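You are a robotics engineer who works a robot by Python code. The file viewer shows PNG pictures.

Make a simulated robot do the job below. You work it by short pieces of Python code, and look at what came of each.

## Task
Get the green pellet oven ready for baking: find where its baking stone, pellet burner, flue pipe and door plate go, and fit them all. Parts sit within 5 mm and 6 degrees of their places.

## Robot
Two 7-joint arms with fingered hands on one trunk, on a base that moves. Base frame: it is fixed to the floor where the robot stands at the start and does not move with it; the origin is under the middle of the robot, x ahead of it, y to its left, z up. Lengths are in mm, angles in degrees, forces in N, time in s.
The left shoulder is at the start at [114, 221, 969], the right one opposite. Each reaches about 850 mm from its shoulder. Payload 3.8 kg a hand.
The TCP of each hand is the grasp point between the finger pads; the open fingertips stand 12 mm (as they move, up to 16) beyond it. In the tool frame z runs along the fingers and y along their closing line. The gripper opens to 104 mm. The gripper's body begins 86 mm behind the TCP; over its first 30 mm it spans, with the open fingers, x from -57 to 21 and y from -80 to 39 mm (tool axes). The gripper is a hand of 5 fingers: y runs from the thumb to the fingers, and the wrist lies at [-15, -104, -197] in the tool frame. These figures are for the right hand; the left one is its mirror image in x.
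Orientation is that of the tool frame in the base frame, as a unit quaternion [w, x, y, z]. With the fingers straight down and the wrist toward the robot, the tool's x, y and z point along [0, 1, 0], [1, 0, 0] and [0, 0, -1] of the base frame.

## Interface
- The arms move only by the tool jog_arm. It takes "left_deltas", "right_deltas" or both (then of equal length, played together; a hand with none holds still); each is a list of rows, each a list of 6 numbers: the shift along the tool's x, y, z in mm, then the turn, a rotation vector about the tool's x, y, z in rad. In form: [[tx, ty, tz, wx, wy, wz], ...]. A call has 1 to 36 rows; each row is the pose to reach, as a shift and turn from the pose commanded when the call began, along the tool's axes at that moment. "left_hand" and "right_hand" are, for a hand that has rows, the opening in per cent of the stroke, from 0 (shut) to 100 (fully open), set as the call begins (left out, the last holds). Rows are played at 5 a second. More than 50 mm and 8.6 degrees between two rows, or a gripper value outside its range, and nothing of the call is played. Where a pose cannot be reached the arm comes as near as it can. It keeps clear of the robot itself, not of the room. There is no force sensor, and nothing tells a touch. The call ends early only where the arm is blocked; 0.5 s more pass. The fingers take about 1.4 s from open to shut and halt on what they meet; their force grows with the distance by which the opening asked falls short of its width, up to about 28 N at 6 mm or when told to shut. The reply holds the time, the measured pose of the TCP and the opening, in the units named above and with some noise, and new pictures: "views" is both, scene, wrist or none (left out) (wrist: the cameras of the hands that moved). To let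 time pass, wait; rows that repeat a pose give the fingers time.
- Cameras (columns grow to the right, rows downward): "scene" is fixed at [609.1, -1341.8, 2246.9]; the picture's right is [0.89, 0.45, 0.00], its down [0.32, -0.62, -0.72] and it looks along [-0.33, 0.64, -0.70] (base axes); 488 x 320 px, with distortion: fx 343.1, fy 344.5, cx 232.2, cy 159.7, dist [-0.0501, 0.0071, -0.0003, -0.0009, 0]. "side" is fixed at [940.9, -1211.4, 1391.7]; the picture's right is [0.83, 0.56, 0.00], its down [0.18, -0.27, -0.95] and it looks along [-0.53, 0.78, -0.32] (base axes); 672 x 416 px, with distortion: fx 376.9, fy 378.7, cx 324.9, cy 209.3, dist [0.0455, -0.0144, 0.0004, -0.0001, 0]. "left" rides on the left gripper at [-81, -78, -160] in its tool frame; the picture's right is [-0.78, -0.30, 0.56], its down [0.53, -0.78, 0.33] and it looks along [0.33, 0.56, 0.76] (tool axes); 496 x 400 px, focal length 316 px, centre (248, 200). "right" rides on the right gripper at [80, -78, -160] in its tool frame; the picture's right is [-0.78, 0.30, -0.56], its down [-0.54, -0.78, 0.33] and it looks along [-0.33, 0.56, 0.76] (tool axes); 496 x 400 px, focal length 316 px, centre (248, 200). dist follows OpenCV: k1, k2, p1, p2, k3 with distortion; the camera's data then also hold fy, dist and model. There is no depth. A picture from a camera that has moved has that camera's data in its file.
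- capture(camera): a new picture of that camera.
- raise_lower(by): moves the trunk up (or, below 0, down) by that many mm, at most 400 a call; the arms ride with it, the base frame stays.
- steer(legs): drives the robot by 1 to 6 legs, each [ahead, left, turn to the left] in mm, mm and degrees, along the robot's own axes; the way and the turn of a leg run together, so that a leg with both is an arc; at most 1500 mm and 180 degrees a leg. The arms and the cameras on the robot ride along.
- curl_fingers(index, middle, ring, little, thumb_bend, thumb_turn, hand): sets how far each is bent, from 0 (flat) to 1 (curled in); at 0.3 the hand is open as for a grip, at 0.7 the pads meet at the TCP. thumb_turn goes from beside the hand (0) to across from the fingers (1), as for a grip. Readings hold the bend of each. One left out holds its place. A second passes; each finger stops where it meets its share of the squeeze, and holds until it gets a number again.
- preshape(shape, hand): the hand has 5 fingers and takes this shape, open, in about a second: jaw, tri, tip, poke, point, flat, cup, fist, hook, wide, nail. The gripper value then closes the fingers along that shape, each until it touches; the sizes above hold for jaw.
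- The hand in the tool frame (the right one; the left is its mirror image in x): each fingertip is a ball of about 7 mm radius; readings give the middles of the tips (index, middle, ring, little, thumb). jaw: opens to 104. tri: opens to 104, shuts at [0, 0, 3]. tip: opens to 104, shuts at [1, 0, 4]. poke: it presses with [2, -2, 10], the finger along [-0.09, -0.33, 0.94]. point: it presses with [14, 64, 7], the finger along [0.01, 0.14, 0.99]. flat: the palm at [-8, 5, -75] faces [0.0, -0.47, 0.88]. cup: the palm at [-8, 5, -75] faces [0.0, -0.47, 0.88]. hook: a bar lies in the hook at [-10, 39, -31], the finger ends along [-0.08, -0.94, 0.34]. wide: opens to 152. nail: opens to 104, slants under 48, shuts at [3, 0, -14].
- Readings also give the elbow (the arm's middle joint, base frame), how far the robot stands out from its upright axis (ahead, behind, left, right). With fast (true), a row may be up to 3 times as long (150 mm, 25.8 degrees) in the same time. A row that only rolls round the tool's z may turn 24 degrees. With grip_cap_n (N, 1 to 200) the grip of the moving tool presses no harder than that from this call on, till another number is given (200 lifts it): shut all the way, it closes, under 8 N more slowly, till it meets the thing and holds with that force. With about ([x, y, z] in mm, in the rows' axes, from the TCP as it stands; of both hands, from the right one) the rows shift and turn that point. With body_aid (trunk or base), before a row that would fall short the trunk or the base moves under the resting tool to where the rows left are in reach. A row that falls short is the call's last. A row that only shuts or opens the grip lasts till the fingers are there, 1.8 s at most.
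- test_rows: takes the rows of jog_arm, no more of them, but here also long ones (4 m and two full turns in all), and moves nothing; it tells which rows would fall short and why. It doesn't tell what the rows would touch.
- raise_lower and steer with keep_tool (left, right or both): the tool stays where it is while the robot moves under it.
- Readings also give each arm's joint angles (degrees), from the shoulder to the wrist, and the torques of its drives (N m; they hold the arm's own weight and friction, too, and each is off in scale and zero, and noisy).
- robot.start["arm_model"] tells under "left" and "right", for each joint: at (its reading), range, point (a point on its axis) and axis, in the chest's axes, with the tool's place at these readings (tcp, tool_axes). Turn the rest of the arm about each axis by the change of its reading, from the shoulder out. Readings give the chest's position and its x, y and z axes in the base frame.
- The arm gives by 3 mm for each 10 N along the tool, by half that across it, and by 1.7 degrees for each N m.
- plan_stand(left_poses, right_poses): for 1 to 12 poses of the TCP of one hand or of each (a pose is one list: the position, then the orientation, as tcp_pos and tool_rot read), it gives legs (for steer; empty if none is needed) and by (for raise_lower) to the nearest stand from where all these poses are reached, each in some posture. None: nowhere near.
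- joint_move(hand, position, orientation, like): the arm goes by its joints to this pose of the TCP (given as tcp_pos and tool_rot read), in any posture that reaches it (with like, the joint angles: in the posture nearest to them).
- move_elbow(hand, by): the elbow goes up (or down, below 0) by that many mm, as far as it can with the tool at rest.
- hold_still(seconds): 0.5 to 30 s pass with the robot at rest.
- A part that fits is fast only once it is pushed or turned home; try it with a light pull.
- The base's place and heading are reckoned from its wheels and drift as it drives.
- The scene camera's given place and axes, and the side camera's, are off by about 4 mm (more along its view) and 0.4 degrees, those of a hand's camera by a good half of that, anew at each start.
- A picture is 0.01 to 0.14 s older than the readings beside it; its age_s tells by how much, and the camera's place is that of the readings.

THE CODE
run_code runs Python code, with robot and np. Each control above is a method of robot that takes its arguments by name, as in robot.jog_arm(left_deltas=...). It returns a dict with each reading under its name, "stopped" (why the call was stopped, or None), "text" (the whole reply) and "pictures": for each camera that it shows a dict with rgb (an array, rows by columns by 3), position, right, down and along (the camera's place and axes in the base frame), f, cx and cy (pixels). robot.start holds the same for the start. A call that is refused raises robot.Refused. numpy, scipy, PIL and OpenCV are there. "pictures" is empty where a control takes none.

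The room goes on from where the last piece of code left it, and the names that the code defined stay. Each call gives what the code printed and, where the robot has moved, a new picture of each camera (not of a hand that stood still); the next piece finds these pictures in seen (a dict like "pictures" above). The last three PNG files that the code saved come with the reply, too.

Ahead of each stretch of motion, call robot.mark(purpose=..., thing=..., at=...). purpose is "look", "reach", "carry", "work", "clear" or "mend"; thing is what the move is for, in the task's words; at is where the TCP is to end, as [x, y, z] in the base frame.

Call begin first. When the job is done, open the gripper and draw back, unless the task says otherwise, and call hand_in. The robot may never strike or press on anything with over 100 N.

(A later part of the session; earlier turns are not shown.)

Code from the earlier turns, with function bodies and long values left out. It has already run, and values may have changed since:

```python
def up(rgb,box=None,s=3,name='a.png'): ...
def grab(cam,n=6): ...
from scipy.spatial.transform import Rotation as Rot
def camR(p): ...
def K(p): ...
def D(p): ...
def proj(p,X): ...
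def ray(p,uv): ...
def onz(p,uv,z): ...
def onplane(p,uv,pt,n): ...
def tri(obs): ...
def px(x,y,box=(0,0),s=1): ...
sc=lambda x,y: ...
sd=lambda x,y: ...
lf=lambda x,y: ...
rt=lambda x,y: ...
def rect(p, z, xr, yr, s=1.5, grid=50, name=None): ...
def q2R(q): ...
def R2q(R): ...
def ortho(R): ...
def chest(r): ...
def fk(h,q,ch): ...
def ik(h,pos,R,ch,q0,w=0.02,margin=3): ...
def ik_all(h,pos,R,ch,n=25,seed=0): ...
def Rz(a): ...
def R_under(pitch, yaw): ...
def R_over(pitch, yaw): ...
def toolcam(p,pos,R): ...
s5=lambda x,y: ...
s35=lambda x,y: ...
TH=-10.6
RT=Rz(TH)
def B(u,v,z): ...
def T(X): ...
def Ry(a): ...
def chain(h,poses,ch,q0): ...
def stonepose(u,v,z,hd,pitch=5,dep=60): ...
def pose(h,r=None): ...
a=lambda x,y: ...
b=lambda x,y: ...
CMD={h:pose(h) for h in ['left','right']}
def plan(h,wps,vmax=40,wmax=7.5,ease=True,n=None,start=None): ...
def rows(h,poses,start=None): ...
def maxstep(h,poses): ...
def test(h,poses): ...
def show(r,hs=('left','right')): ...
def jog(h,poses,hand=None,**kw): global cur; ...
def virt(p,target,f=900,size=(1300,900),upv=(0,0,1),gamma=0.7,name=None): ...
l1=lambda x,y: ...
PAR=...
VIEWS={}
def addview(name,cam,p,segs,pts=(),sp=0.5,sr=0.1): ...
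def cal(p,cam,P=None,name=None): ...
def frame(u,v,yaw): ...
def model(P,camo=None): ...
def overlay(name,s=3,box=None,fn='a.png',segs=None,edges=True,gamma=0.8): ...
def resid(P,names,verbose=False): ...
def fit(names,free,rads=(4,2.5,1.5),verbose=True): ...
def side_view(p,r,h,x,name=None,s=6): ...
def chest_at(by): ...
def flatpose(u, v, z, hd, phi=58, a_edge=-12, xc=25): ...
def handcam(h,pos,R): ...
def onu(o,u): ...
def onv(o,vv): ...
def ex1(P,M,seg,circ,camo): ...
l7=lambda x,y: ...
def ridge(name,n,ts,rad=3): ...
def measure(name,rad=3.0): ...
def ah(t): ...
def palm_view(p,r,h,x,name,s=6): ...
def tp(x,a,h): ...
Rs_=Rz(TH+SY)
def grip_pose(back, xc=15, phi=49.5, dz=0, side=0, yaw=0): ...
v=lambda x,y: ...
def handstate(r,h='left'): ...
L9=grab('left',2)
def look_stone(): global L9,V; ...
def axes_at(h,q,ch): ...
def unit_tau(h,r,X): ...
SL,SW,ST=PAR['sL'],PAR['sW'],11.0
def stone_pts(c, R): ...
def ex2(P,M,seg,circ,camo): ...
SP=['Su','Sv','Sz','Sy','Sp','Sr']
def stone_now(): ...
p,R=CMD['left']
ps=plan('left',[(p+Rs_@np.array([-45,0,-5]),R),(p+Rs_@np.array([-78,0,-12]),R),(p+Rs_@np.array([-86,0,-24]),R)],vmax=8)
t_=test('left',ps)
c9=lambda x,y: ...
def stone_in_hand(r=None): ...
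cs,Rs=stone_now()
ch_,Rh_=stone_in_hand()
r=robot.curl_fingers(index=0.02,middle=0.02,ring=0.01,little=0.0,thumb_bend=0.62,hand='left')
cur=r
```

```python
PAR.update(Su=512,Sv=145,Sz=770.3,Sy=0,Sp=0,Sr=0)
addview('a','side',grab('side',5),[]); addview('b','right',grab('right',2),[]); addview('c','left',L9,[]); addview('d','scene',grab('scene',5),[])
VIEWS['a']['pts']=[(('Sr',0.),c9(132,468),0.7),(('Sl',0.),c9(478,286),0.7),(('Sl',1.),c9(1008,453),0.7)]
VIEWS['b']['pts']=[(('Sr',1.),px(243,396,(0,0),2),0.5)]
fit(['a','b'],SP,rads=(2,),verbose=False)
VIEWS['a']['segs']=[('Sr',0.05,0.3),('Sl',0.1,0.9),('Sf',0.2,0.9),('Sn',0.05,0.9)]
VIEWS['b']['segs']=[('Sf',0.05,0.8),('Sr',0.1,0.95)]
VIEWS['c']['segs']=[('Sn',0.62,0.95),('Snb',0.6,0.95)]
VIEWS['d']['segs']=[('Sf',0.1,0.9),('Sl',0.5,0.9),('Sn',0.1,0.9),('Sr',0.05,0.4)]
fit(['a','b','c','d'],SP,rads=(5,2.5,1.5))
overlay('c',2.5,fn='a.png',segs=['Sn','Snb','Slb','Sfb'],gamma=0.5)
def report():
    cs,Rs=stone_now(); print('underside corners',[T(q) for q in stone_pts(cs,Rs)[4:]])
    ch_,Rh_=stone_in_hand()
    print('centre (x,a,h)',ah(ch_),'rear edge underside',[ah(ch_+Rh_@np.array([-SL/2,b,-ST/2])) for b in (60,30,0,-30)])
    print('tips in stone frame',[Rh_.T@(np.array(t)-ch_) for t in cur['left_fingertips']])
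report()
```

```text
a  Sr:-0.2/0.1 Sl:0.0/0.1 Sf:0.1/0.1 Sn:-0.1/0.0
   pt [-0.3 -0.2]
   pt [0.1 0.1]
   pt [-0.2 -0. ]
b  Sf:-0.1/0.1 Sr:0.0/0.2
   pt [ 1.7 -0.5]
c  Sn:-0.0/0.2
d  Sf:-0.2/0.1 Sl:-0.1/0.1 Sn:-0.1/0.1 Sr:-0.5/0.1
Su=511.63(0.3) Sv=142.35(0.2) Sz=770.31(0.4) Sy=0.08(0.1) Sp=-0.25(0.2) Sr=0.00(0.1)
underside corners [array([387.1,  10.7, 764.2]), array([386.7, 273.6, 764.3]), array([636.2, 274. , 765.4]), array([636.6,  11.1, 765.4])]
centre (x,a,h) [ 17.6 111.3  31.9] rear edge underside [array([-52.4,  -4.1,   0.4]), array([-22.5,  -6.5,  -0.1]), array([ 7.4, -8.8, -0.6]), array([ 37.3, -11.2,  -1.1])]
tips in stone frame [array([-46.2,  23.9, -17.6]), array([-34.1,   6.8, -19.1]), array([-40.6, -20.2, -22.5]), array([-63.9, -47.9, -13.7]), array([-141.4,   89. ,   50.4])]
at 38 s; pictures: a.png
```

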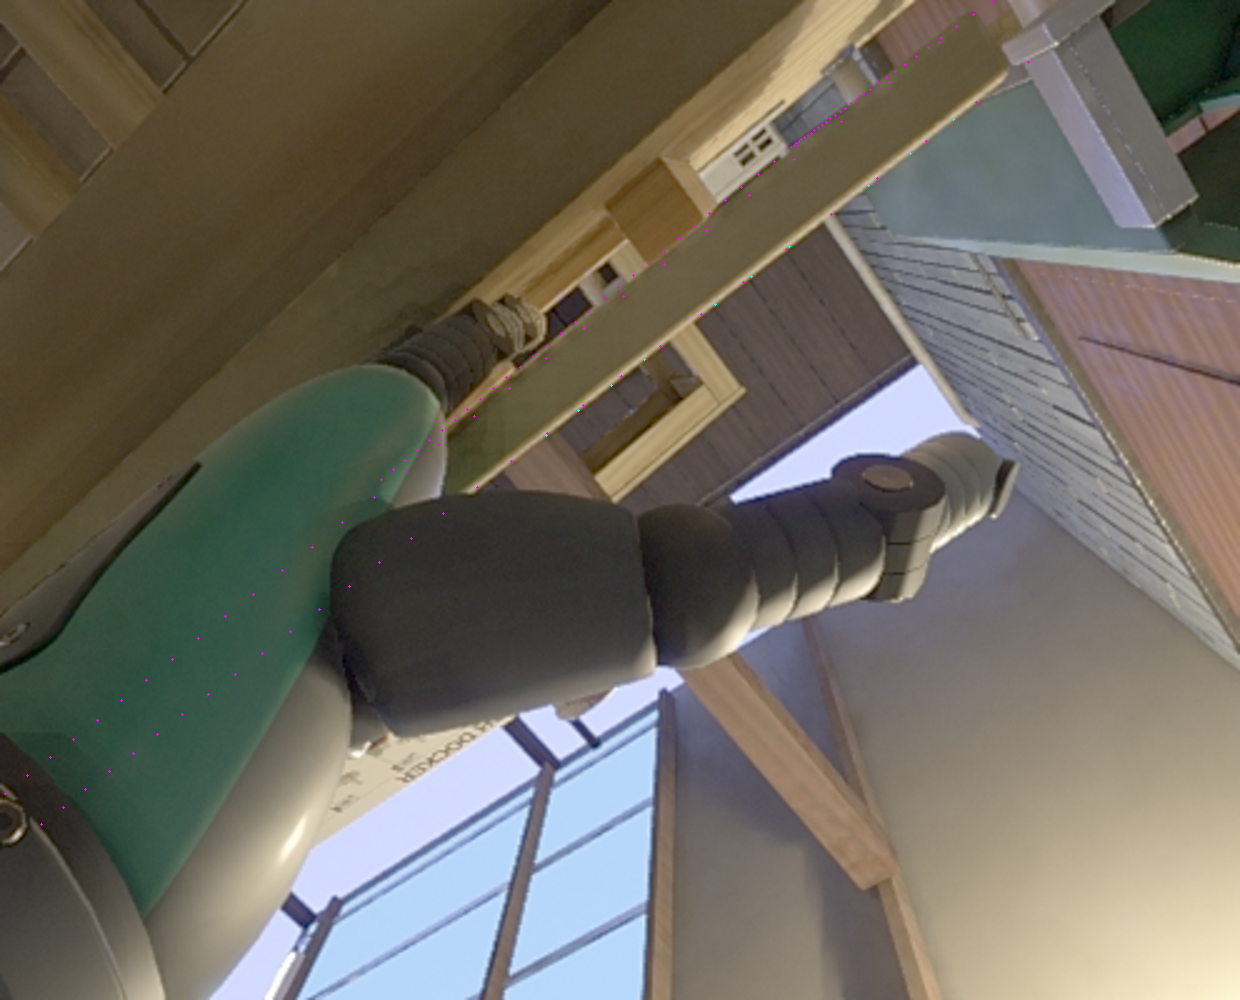

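```python
cl_=cal(L9,'left'); cs_=cal(VIEWS['a']['p'],'side'); pp,RR=pose('left')
for nm,a_,b_ in [('MCP',(690,585),(297,255)),('IP',(885,535),(360,215)),('ell',(495,610),(248,297)),('tip',(960,480),(405,207))]:
    X,e=tri([(cl_,px(*a_,(0,0),2.5)),(cs_,c9(*b_))]); print(nm,ah(RR.T@(X-pp)),e)
def deep_pose(ae,phi,yaw,xc,dz=0):
    R=R_under(phi,TH+yaw); return B(387.0,142.2,764.3+dz)-R@tp(xc,ae,0.2),R
print('now',T(CMD['left'][0]),T(deep_pose(-8,49.5,4.6,15)[0]))
robot.mark(purpose='reach',thing='baking stone',at=list(map(float,deep_pose(-50,55.5,0,18)[0])))
ps=plan('left',[deep_pose(-22,53.5,2,16.5),deep_pose(-36,55.3,0.5,17.5),deep_pose(-50,55.7,0,18)],vmax=6,wmax=1.5)
t_=test('left',ps)
if 'every row' in t_['text']:
    r=jog('left',ps); handstate(r); look_stone()
```

```text
MCP [-42.8 -54.9  25.9] [0.1 0.  0.  0.8]
IP [-66.5 -40.9  46.6] [0.  0.1 0.1 0.7]
ell [-25.8 -65.9   6.2] [ 0.   0.  -0.1  0.3]
tip [-80.3 -28.   54.7] [0.  0.  0.1 0.3]
now [408.9 149.4 831.3] [408.3 159.  829.2]
test 10 [5.8 1.4] every row is in reach
left fingertips at the last pose, as now bent (base frame): [[533.0, 74.0, 756.0], [541.0, 54.0, 756.0], [527.0, 30.0, 752.0], [496.0, 7.0, 755.0], [451.0, 162.0, 814.0]]
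t 40.0 stopped None
left T [442.1 159.5 831.3] err [-2.1 -0.7  4.6] [-0.2  1.2 -0. ] open 118.3 q [55.3, 28.6, -116.5, 88.9, -69.9, -91.7, -49.2] tau [9.93, 2.16, 4.08, -0.45, 1.75, 1.71, 0.14] elbT [171.1 378.  955.7]
[0.02, 0.03, 0.0, 0.0, 0.39, 0.29] 118.3
[[-11.5  73.2   6.5]
 [  7.   83.3   7.4]
 [ 33.7  75.7  -0. ]
 [ 54.   49.3   2. ]
 [-82.6 -30.2  51.8]]
[array([506.5, 170.8, 760.2]), array([516.6, 152.3, 759.8]), array([508.1, 125.6, 753.5]), array([482.2, 105.3, 759.1]), array([410. , 242.1, 818.5])]
t 40.0 stopped None
left T [442.1 159.5 831.3] err [-2.1 -0.7  4.6] [-0.2  1.2 -0. ] open 118.3 q [55.3, 28.6, -116.5, 88.9, -69.9, -91.7, -49.2] tau [9.93, 2.16, 4.08, -0.45, 1.75, 1.71, 0.14] elbT [171.1 378.  955.7]
at 40 s; pictures: scene, left, side, a.png, c.png
```

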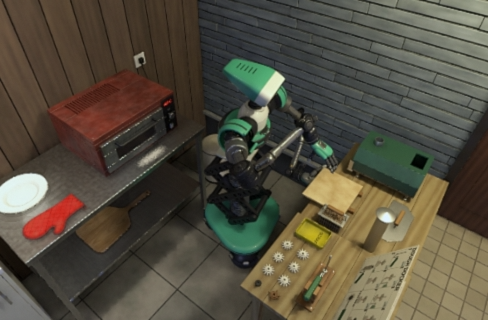

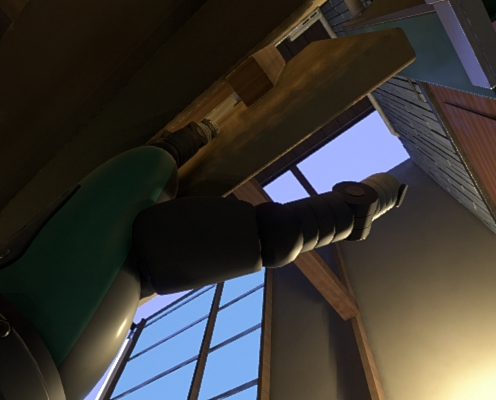

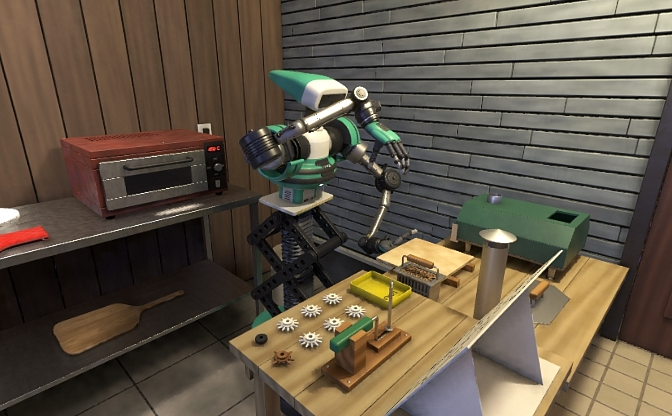

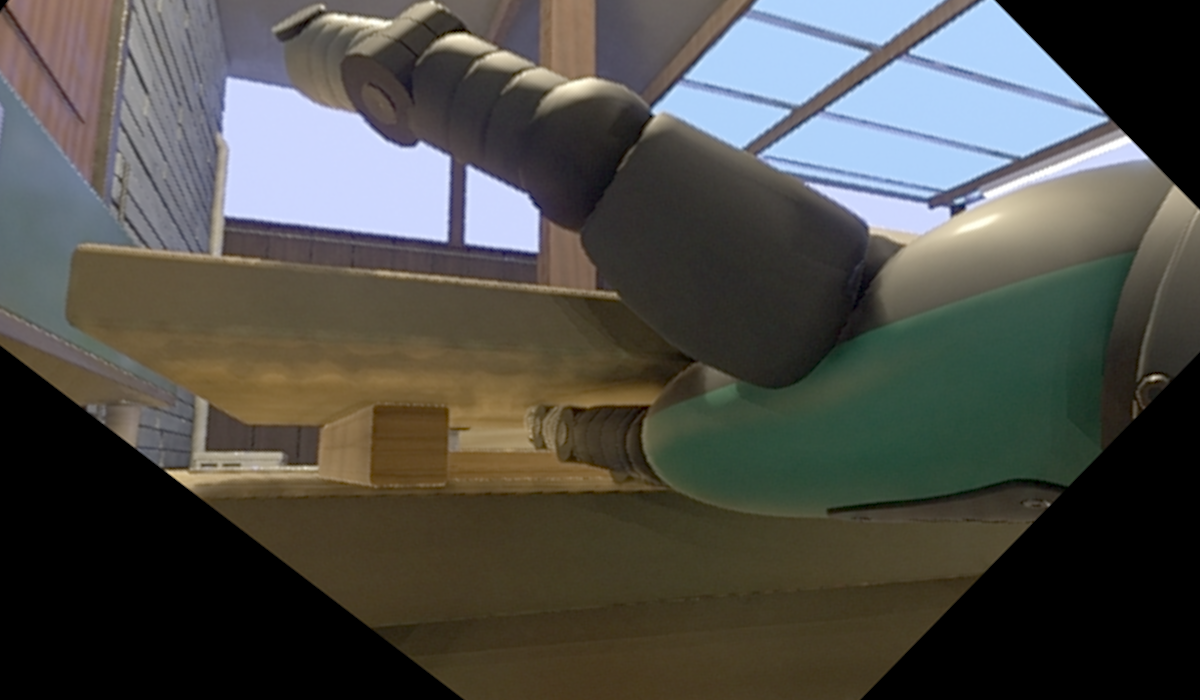

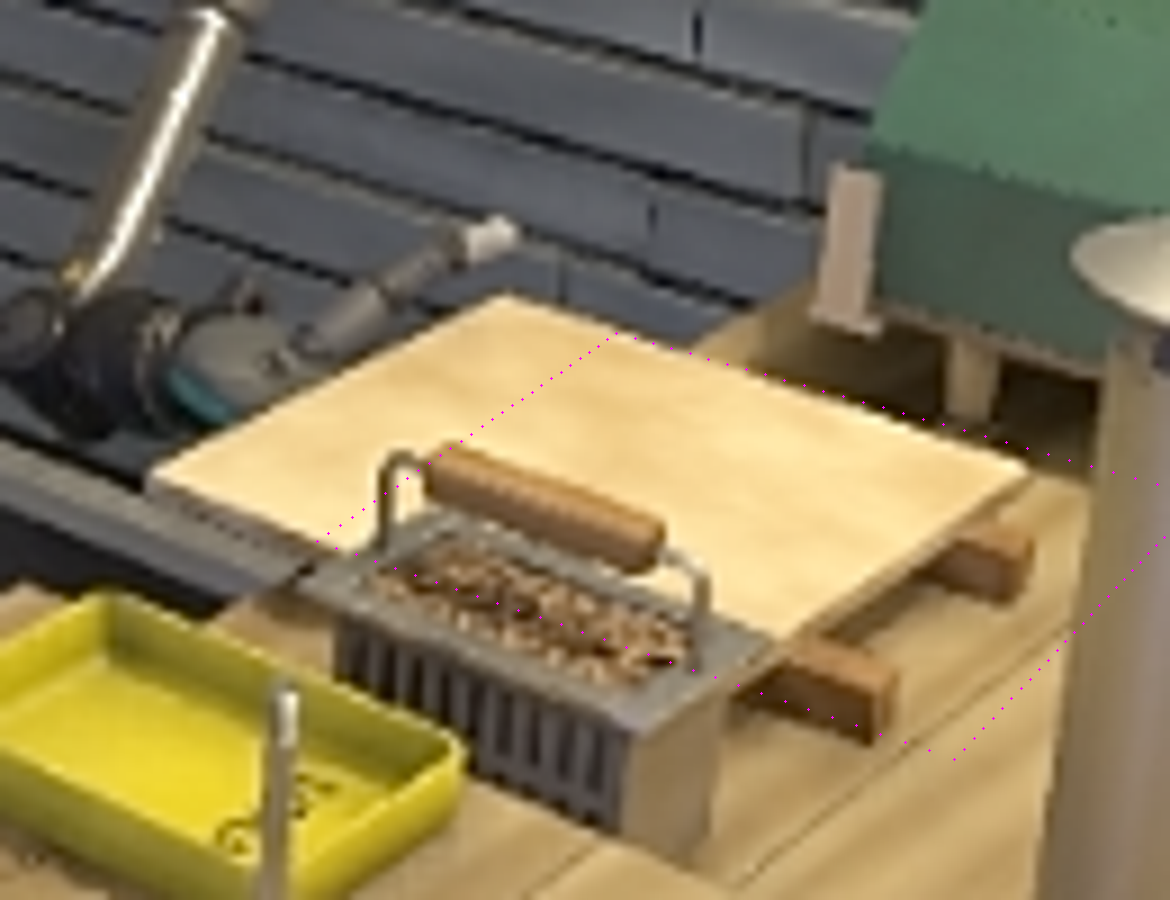

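```python
def fit_stone(segs,rads=(5,2.5,1.5),verbose=True):
    names=[]
    for nm,cam,n in (('a','side',5),('b','right',2),('c','left',3),('d','scene',5)):
        if nm in segs: addview(nm,cam,grab(cam,n),segs[nm]); names.append(nm)
    fit(names,SP,rads=rads,verbose=verbose); report()
PAR.update(Su=521,Sv=142.5,Sz=772,Sy=0,Sp=0.5,Sr=0)
fit_stone({'a':[('Sr',0.05,0.3),('Sl',0.1,0.9),('Sf',0.2,0.9),('Sn',0.05,0.9)],'b':[('Sf',0.05,0.8),('Sr',0.1,0.95)],'c':[('Sn',0.72,0.95),('Slb',0.1,0.9),('Sfb',0.85,0.97)],'d':[('Sf',0.1,0.9),('Sl',0.5,0.9),('Sn',0.1,0.9)]})
overlay('c',2.5,fn='a.png',segs=['Sn','Snb','Slb','Sfb'],gamma=0.5)
```

```text
a  Sr:-0.5/0.1 Sl:-0.4/0.2 Sf:-0.1/0.1 Sn:-0.8/0.1
b  Sf:0.0/0.1 Sr:0.2/0.2
c  Sn:-0.1/0.3 Slb:0.1/0.7 Sfb:0.1/0.4
d  Sf:-0.2/0.1 Sl:-0.2/0.1 Sn:-0.2/0.1
Su=521.75(0.3) Sv=140.54(0.2) Sz=771.44(0.3) Sy=-0.52(0.1) Sp=1.07(0.1) Sr=0.34(0.2)
underside corners [array([395.7,  10.3, 767.5]), array([398.1, 273.1, 769.1]), array([647.6, 270.9, 764.4]), array([645.2,   8. , 762.8])]
centre (x,a,h) [18.8 86.8 19.6] rear edge underside [array([-42.3, -36. ,   0.6]), array([-12.3, -36.2,   0.3]), array([ 17.7, -36.5,   0. ]), array([ 47.7, -36.7,  -0.3])]
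tips in stone frame [array([-15.3,  30.1, -11.7]), array([ -5. ,  11.7, -11.8]), array([-13.2, -15.1, -18.1]), array([-39. , -35.6, -12.9]), array([-113.5,  100.8,   44.3])]
at 40 s; pictures: a.png
```

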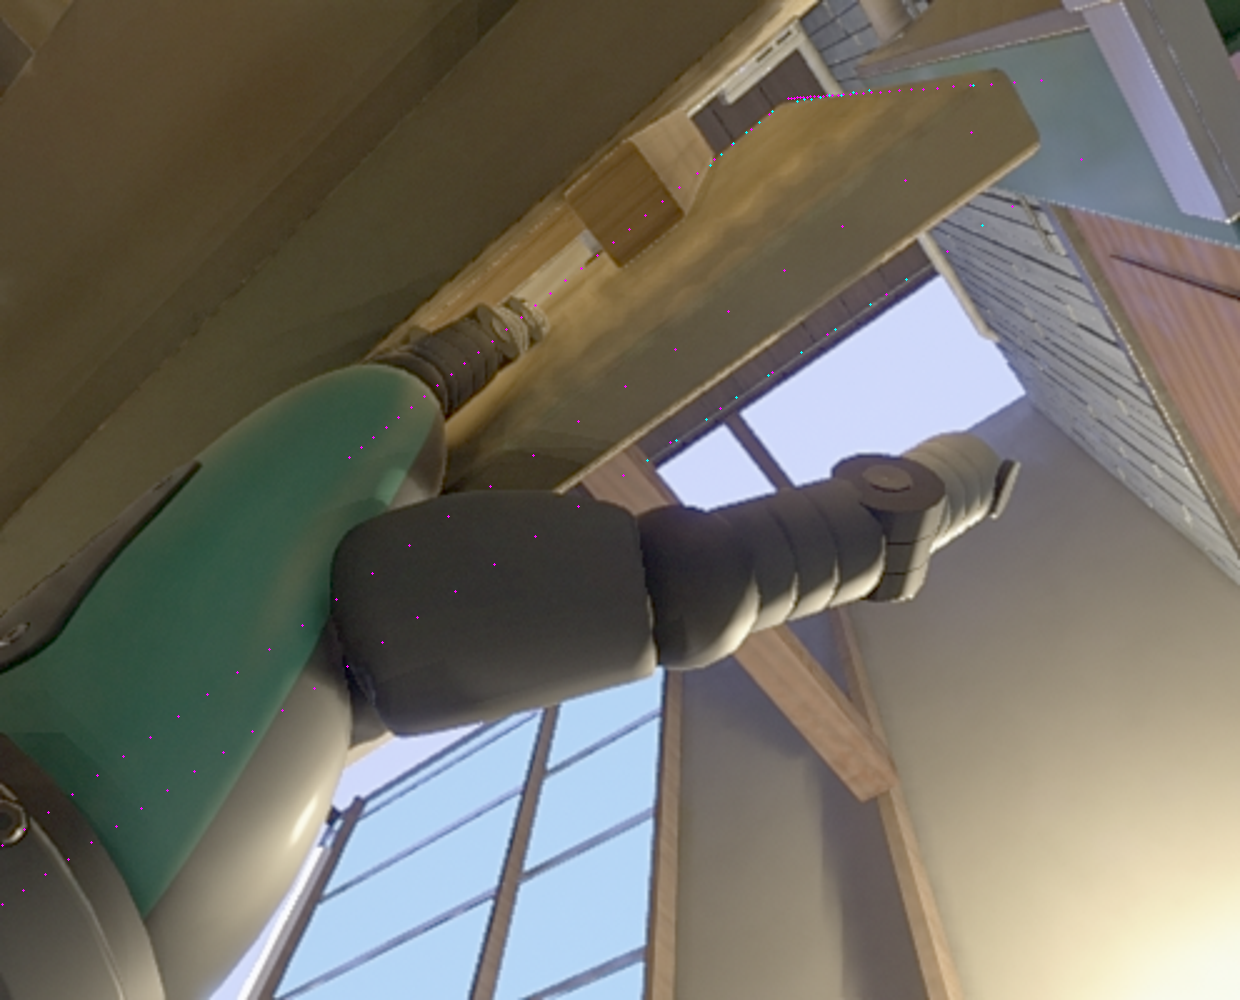

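```python
r=robot.curl_fingers(index=0.035,middle=0.04,ring=0.04,little=0.02,thumb_bend=0.925,hand='left'); cur=r; handstate(r)
look_stone()
```

```text
[0.02, 0.04, 0.04, 0.0, 0.92, 0.27] 58.7
[[-11.5  72.3   6.3]
 [ 11.7  82.4   8.9]
 [ 32.4  74.3   6.4]
 [ 54.   49.3   2. ]
 [-48.9   9.6  20.4]]
[array([507.3, 172.9, 758.6]), array([517.7, 149.7, 759.5]), array([509.5, 129. , 757.9]), array([484.2, 107.3, 757. ]), array([447.1, 209.8, 781.7])]
t 41.3 stopped None
left T [444.6 160.4 830.3] err [0.4 0.2 3.6] [0.6 1.8 0.3] open 58.7 q [55.6, 28.8, -116.4, 89.2, -69.4, -91.3, -50.0] tau [8.97, 0.48, 3.33, 0.58, 0.96, 0.83, 0.44] elbT [174.4 376.7 955.3]
at 41 s; pictures: scene, left, side, a.png, c.png
```

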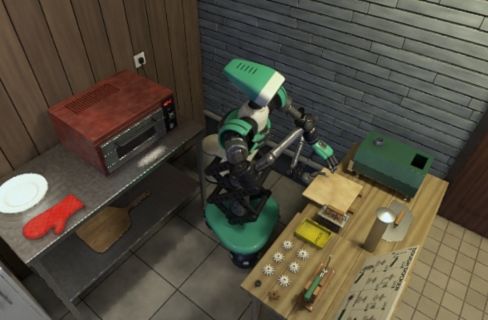

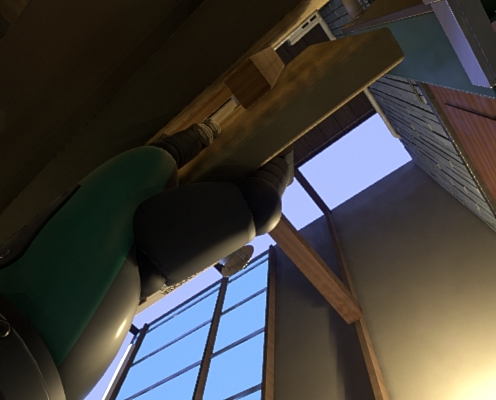

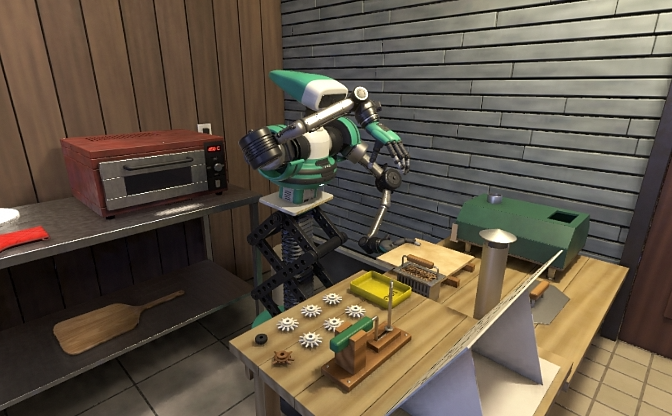

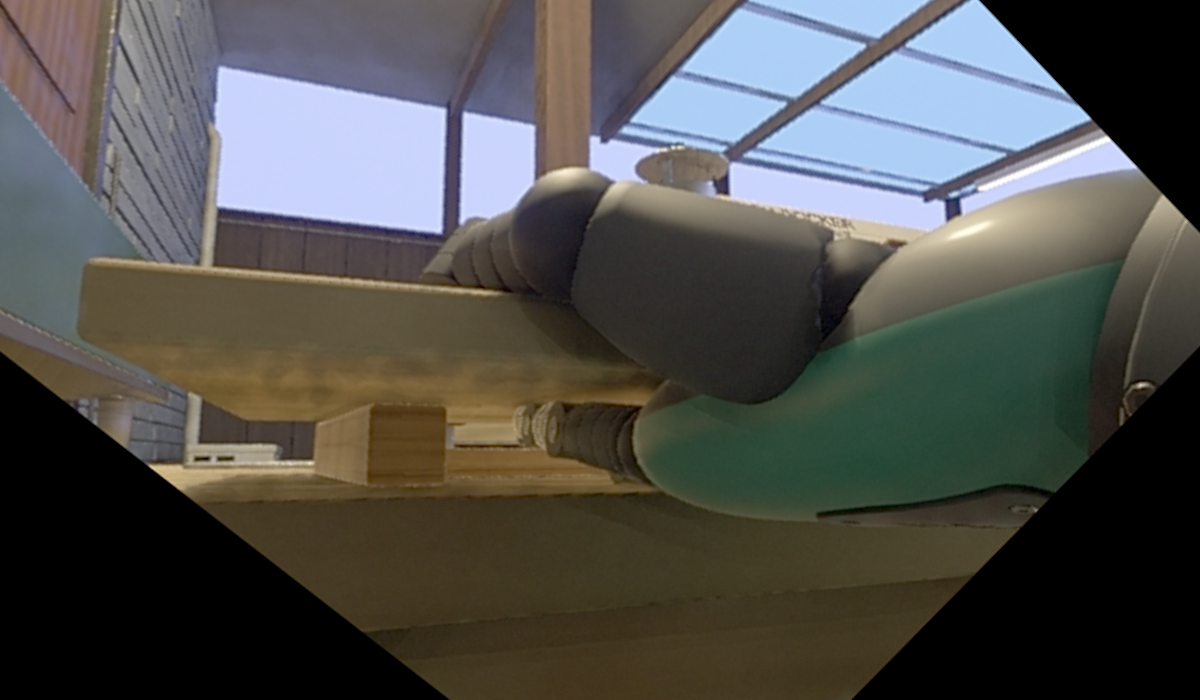

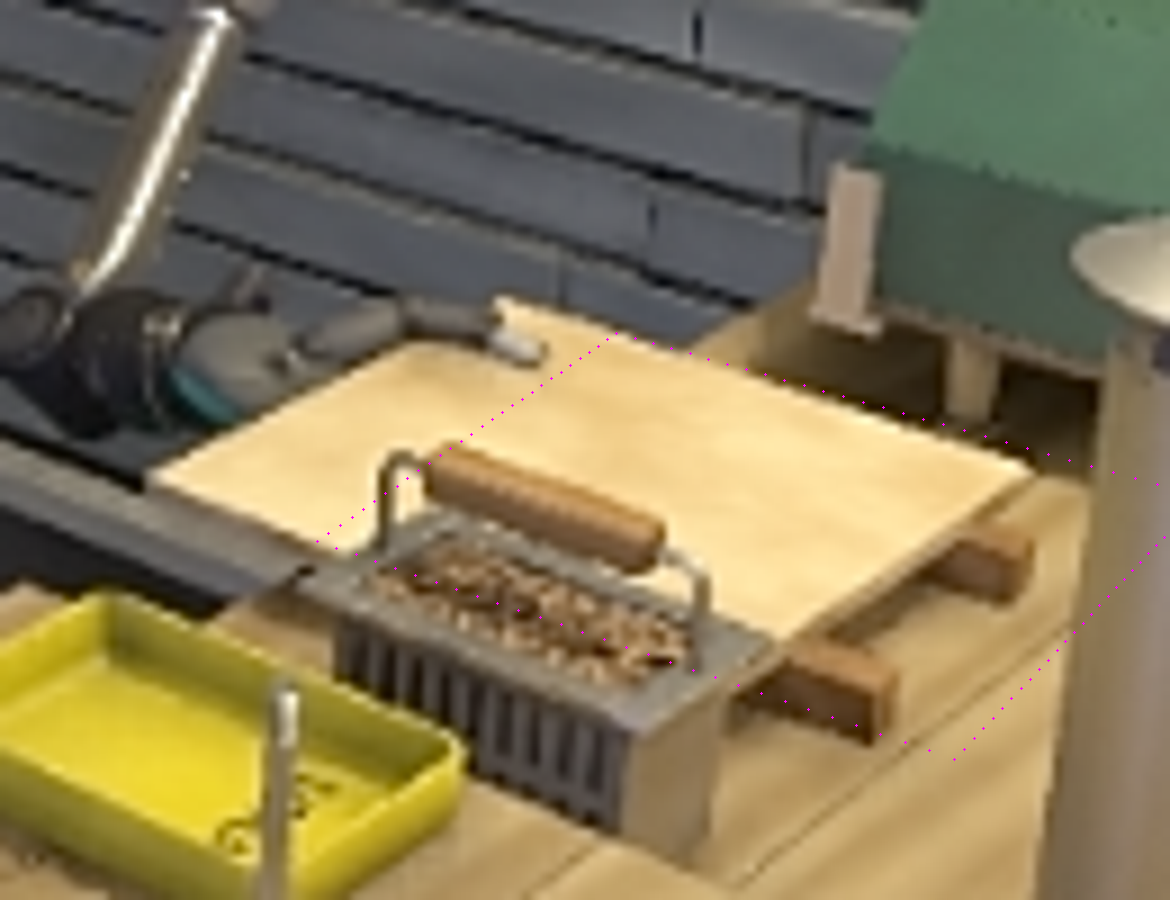

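```python
robot.mark(purpose='carry',thing='baking stone',at=list(map(float,B(440,504,866))))
p,R=CMD['left']
ps=[(p+np.array([0,0,dz]),R) for dz in (2,5,8,12,17,22,26,29,30,30)]
r=jog('left',ps); handstate(r); look_stone()
```

```text
t 43.8 stopped None
left T [446.4 161.4 855.7] err [ 2.2  1.2 -1. ] [-0.1  0.7  0.2] open 59.4 q [57.3, 31.0, -115.4, 94.1, -70.0, -91.2, -52.2] tau [19.09, -3.52, 10.73, 4.71, -5.68, -4.13, 0.04] elbT [176.7 387.9 966.7]
[0.0, 0.02, 0.03, 0.0, 0.92, 0.25] 59.4
[[-11.3  73.8   0.2]
 [ 12.1  83.9   4.7]
 [ 32.8  74.1   6.7]
 [ 54.8  50.5  -4.6]
 [-44.8   9.2  14.9]]
[array([511.2, 172.8, 778.8]), array([521.9, 149.4, 782. ]), array([512.4, 128.7, 785.3]), array([487.7, 106.6, 777. ]), array([448.9, 206.1, 801.3])]
t 43.8 stopped None
left T [446.4 161.4 855.7] err [ 2.2  1.2 -1. ] [-0.1  0.7  0.2] open 59.4 q [57.3, 31.0, -115.4, 94.1, -70.0, -91.2, -52.2] tau [19.09, -3.52, 10.73, 4.71, -5.68, -4.13, 0.04] elbT [176.7 387.9 966.7]
at 44 s; pictures: scene, right, left, side, a.png, c.png
```

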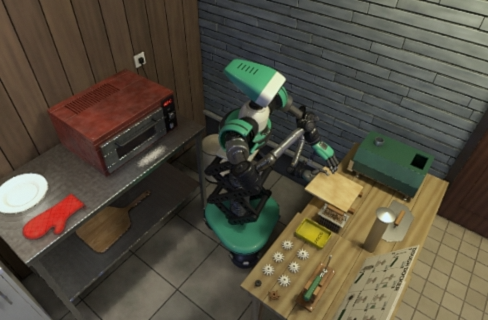

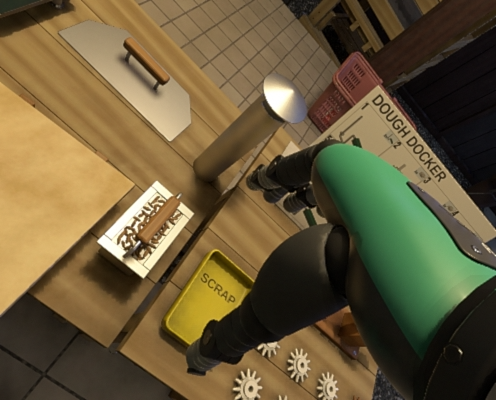

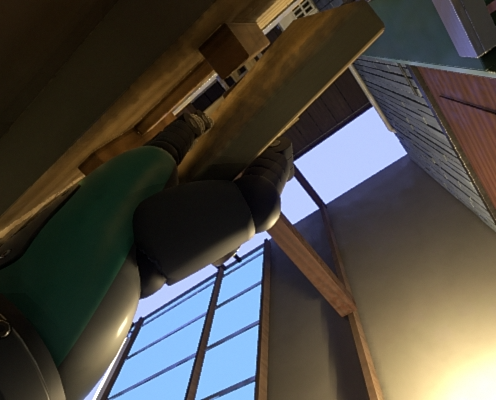

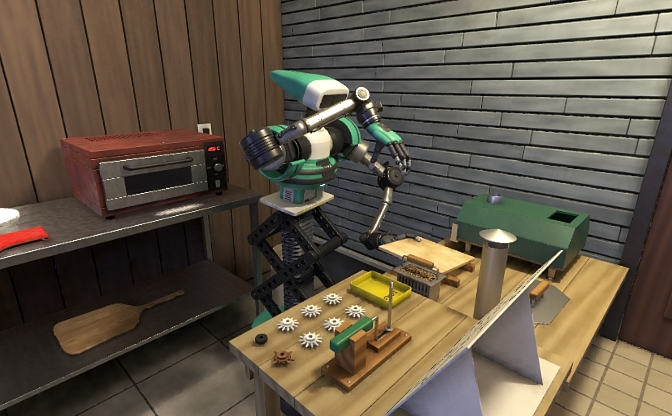

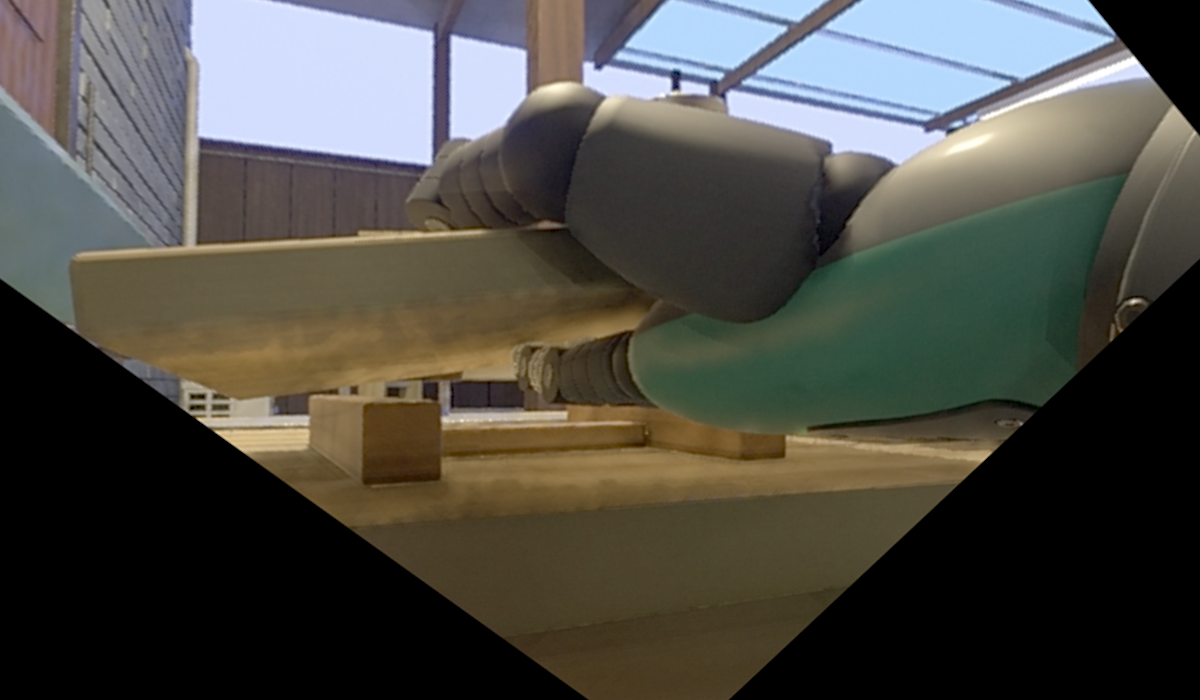

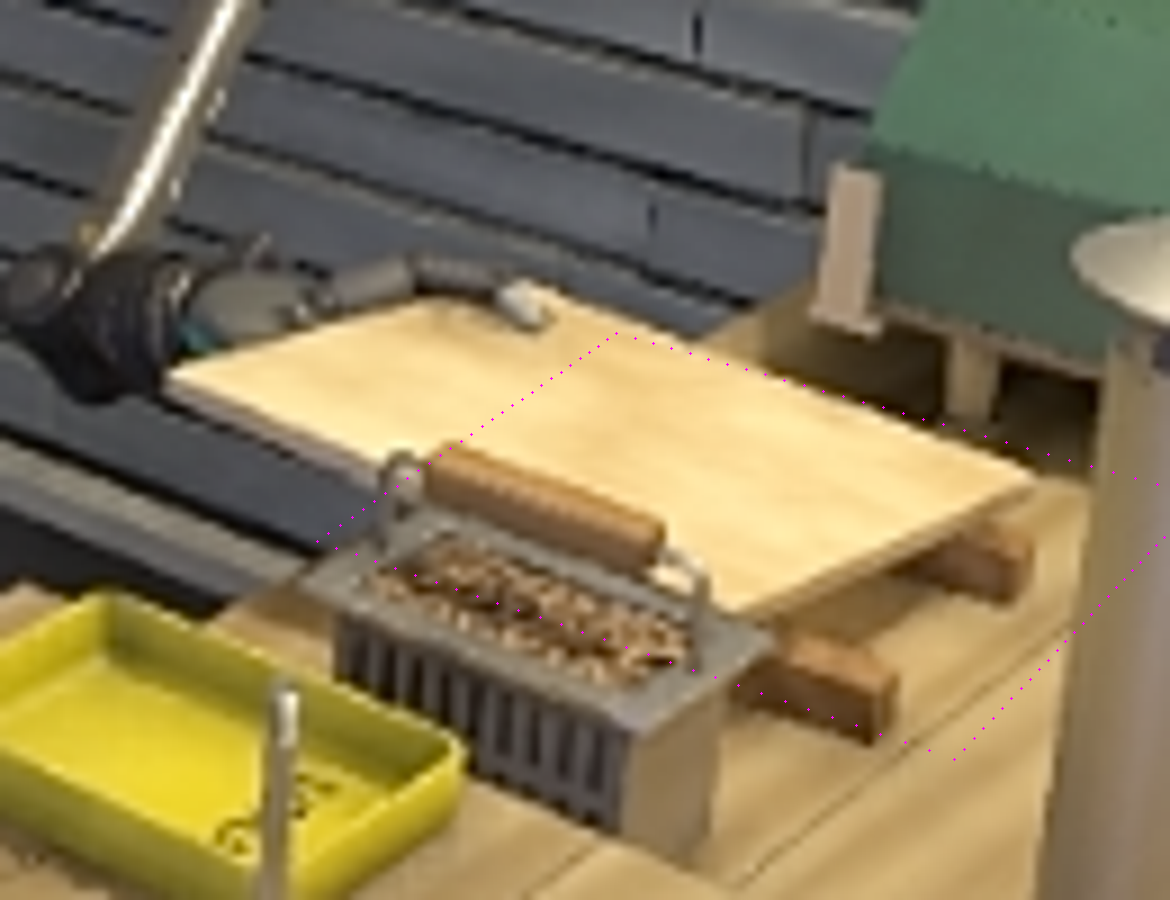

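```python
PAR.update(Su=522,Sv=141,Sz=792,Sy=-0.5,Sp=4,Sr=-6)
addview('a','side',grab('side',5),[]); addview('b','right',grab('right',2),[]); addview('c','left',L9,[])
VIEWS['a']['pts']=[(('Sr',0.),c9(165,375),0.7),(('Sl',1.),c9(1038,474),0.7)]
VIEWS['b']['pts']=[(('Sr',1.),np.array([135.5,183]),0.7)]
VIEWS['c']['pts']=[(('Sl',0.),np.array([385,28.]),1.5),(('Slb',1.),np.array([305,13.]),2.5)]
fit(['a','b','c'],SP,rads=(2,),verbose=False)
fit_stone({'a':[('Sr',0.05,0.35),('Sl',0.1,0.9),('Sf',0.2,0.9),('Sn',0.05,0.5)],'b':[('Sf',0.05,0.8),('Sr',0.25,0.95)],'c':[('Sn',0.77,0.97),('Slb',0.2,0.8),('Sfb',0.85,0.97)],'d':[('Sf',0.1,0.9),('Sl',0.5,0.9),('Sn',0.1,0.5)]},rads=(3,2,1.5))
overlay('c',2.5,fn='a.png',segs=['Sn','Snb','Slb','Sfb'],gamma=0.5); overlay('a',9,(360,205,490,305),fn='b.png')
cs,Rs=stone_now(); print('batten corners in stone frame',[Rs.T@(B(*q)-cs) for q in [(512,223,764.5),(640,233,764.5)]])
```

```text
a  Sr:0.0/0.1 Sl:0.1/0.1 Sf:-0.2/0.1 Sn:0.0/0.1
b  Sf:0.1/0.2 Sr:0.3/0.1
c  Sn:0.2/0.4 Slb:1.0/0.9 Sfb:0.2/0.1
d  Sf:-0.2/0.2 Sl:-0.0/0.0 Sn:-0.0/0.1
Su=527.74(0.3) Sv=138.16(0.2) Sz=793.28(0.3) Sy=0.15(0.2) Sp=3.03(0.1) Sr=-8.11(0.2)
underside corners [array([404.2,   6.9, 812.9]), array([401.6, 267.2, 775.9]), array([650.7, 267.8, 762.7]), array([653.4,   7.6, 799.8])]
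centre (x,a,h) [23.4 88.3 16.5] rear edge underside [array([-35.3, -35.2,  -6.1]), array([ -5.6, -35.5,  -1.9]), array([ 24.1, -35.8,   2.3]), array([ 53.8, -36.1,   6.5])]
tips in stone frame [array([-15.6,  36.5, -10.2]), array([-5.2, 12.8, -9.8]), array([-14.9,  -8.1, -10. ]), array([-39.2, -28.5, -22.7]), array([-79. ,  66.9,  13.5])]
batten corners in stone frame [array([-14. ,  88.2, -17.3]), array([113.9,  96.8,  -9.2])]
at 44 s; pictures: a.png, b.png
```

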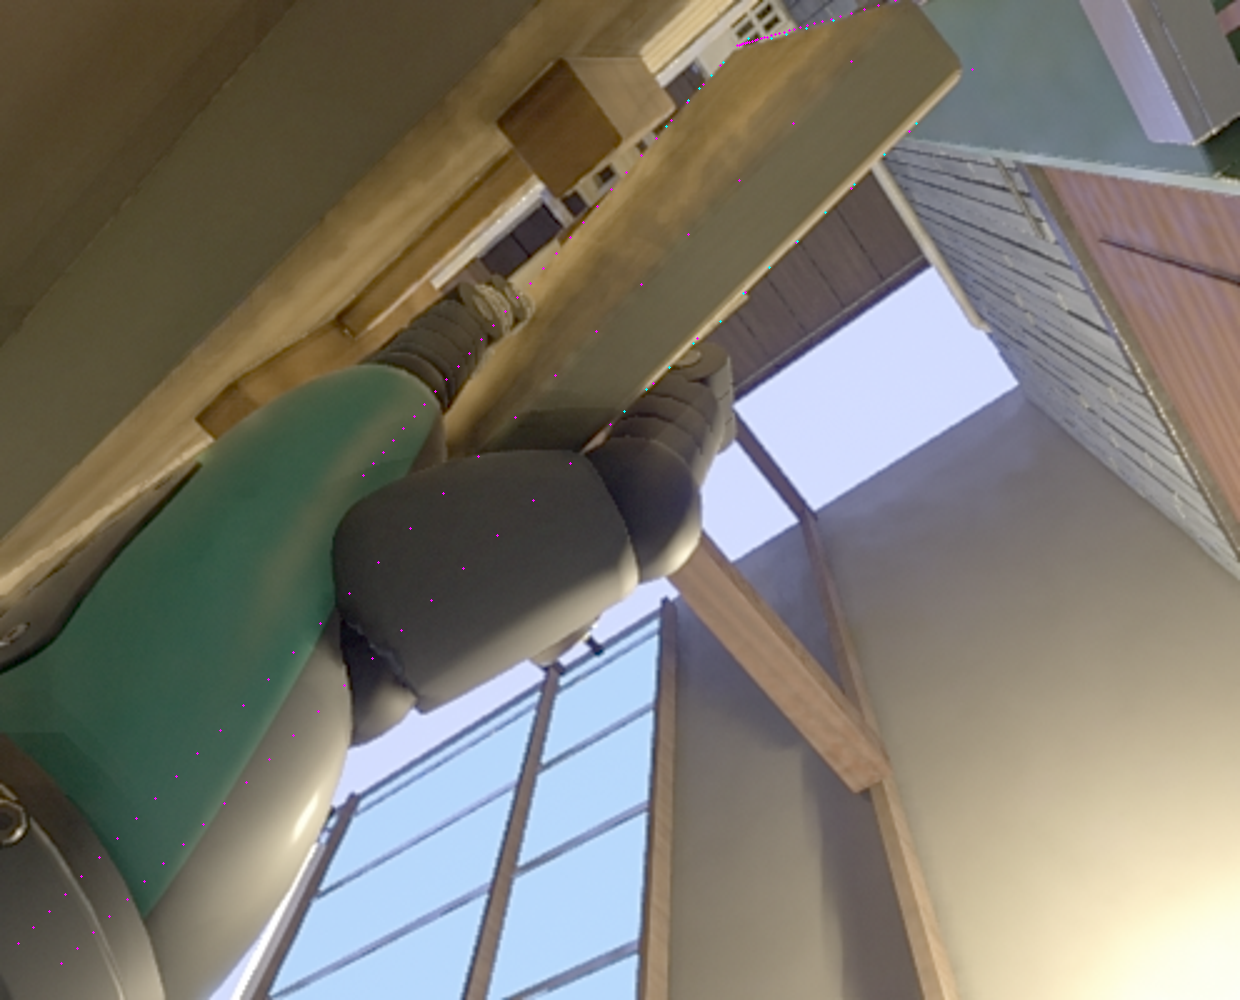

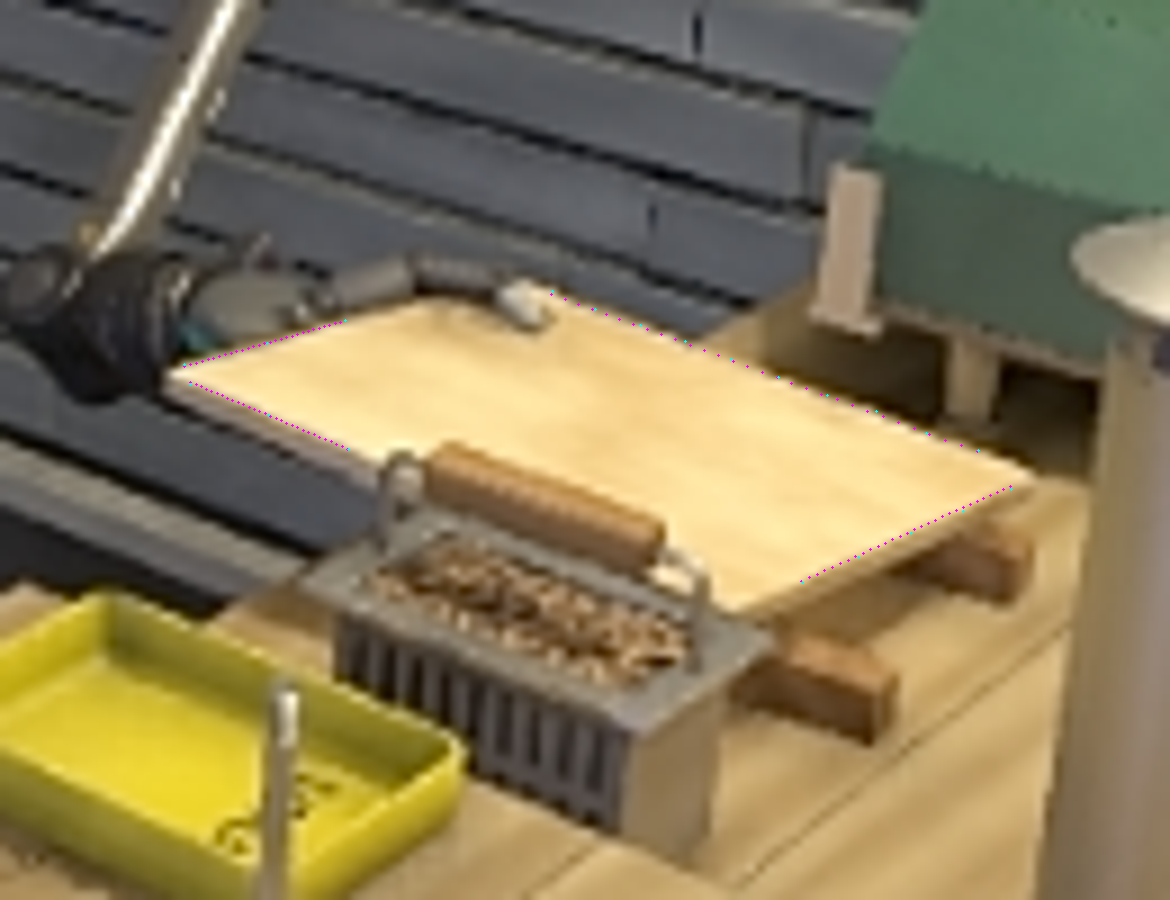

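```python
ch_,Rh_=stone_in_hand()
def hand_for_stone(u,v,z,hd,pit=0,rol=0):
    Rs=RT@Rot.from_euler('ZYX',[hd,pit,rol],degrees=True).as_matrix(); R=Rs@Rh_.T
    return B(u,v,z)-R@ch_,R
def boxdist(P,lo,hi): return np.linalg.norm(np.maximum(np.maximum(np.array(lo)-P,P-np.array(hi)),0),axis=1).min()
def stone_clear(poses):
    g=np.linspace(-1,1,25); loc=np.array([[a*SL/2,b*SW/2,z] for z in(-ST/2,ST/2) for a,b in [(x,s) for x in g for s in(-1,1)]+[(s,x) for x in g for s in(-1,1)]])
    for p,R in poses:
        W=(p+R@ch_)+loc@(R@Rh_).T; Wt=W@RT; wr=p+R@[15,-104,-197]
        print(T(p+R@ch_).round(0),'oven %.0f burner %.0f lift %.0f wrist-lift %.0f low %.0f'%(boxdist(Wt,(515,334,780),(910,639,930)),boxdist(Wt,(540,-96,740),(681,-9,872)),boxdist(W,(-200,-130,0),(155,130,1000)),boxdist(wr[None],(-200,-130,0),(155,130,1000)),Wt[:,2].min()))
WP=[(505,146,815,-2),(425,182,820,-11),(358,222,820,-15),(343,300,820,-13),(358,410,818,-5),(376,486.6,816,0)]
psA=plan('left',[hand_for_stone(*w) for w in WP[:1]],vmax=7,wmax=1.6)
psB=plan('left',[hand_for_stone(*w) for w in WP[1:]],vmax=17,wmax=2,start=psA[-1])
stone_clear(psA[::2]+psB); print(len(psA),len(psB))
t_=test('left',psA+psB[1::2]+[psB[-1]])
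if 'every row' in t_['text']:
    r=jog('left',psA); handstate(r); look_stone()
```

```text
[525. 137. 796.] oven 66 burner 15 lift 240 wrist-lift 114 low 769
[519. 140. 802.] oven 63 burner 16 lift 233 wrist-lift 110 low 781
[512. 143. 808.] oven 60 burner 18 lift 226 wrist-lift 106 low 795
[506. 145. 814.] oven 57 burner 19 lift 219 wrist-lift 102 low 807
[500. 148. 815.] oven 55 burner 20 lift 212 wrist-lift 97 low 810
[489. 153. 817.] oven 51 burner 22 lift 200 wrist-lift 90 low 811
[474. 159. 818.] oven 46 burner 26 lift 184 wrist-lift 85 low 812
[460. 166. 819.] oven 42 burner 29 lift 169 wrist-lift 83 low 813
[445. 173. 820.] oven 39 burner 33 lift 153 wrist-lift 87 low 814
[430. 179. 820.] oven 36 burner 38 lift 138 wrist-lift 94 low 814
[415. 187. 820.] oven 33 burner 51 lift 123 wrist-lift 103 low 814
[398. 194. 820.] oven 30 burner 68 lift 106 wrist-lift 112 low 814
[382. 201. 820.] oven 29 burner 86 lift 90 wrist-lift 124 low 814
[367. 210. 820.] oven 25 burner 103 lift 77 wrist-lift 138 low 814
[359. 220. 820.] oven 19 burner 118 lift 69 wrist-lift 154 low 814
[355. 235. 820.] oven 7 burner 129 lift 68 wrist-lift 168 low 814
[352. 251. 820.] oven 10 burner 143 lift 69 wrist-lift 183 low 814
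[349. 269. 820.] oven 14 burner 158 lift 69 wrist-lift 199 low 814
[345. 286. 820.] oven 18 burner 173 lift 72 wrist-lift 215 low 814
[343. 304. 820.] oven 22 burner 189 lift 79 wrist-lift 230 low 814
[342. 322. 820.] oven 24 burner 204 lift 90 wrist-lift 242 low 814
[344. 340. 820.] oven 25 burner 220 lift 103 wrist-lift 253 low 814
[347. 358. 819.] oven 25 burner 236 lift 118 wrist-lift 265 low 814
[351. 377. 819.] oven 23 burner 253 lift 134 wrist-lift 277 low 813
[355. 395. 818.] oven 22 burner 271 lift 151 wrist-lift 288 low 813
[359. 414. 818.] oven 21 burner 289 lift 166 wrist-lift 299 low 812
[362. 432. 818.] oven 20 burner 308 lift 182 wrist-lift 311 low 812
[366. 449. 817.] oven 18 burner 326 lift 199 wrist-lift 323 low 812
[371. 467. 817.] oven 17 burner 345 lift 215 wrist-lift 335 low 811
[374. 480. 816.] oven 15 burner 360 lift 228 wrist-lift 343 low 811
[376. 487. 816.] oven 14 burner 366 lift 234 wrist-lift 347 low 810
8 27
test 22 [35.5  3.3] every row is in reach
left fingertips at the last pose, as now bent (base frame): [[451.0, 448.0, 806.0], [457.0, 423.0, 807.0], [443.0, 404.0, 807.0], [416.0, 388.0, 794.0], [394.0, 490.0, 830.0]]
t 46.5 stopped None
left T [420.7 164.4 876.4] err [-0.4  0.5  0.6] [-0.1  0.1  0.2] open 59.4 q [60.6, 36.1, -119.9, 100.2, -75.2, -91.7, -58.8] tau [19.68, -0.57, 11.13, 5.21, -5.32, -4.07, 0.02] elbT [168.7 410.2 984.4]
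[0.0, 0.02, 0.04, 0.0, 0.94, 0.25] 59.4
[[ -9.5  73.2   0.5]
 [ 12.7  83.9   4.1]
 [ 34.   73.6   6.9]
 [ 54.8  50.5  -4.6]
 [-44.9   9.6  14.1]]
[array([489.4, 181.8, 805.3]), array([499.6, 159.1, 805. ]), array([488.9, 137.9, 805.5]), array([464.4, 119.4, 792.9]), array([428. , 216.3, 828.2])]
t 46.5 stopped None
left T [420.7 164.4 876.4] err [-0.4  0.5  0.6] [-0.1  0.1  0.2] open 59.4 q [60.6, 36.1, -119.9, 100.2, -75.2, -91.7, -58.8] tau [19.68, -0.57, 11.13, 5.21, -5.32, -4.07, 0.02] elbT [168.7 410.2 984.4]
at 46 s; pictures: scene, left, side, a.png, c.png
```

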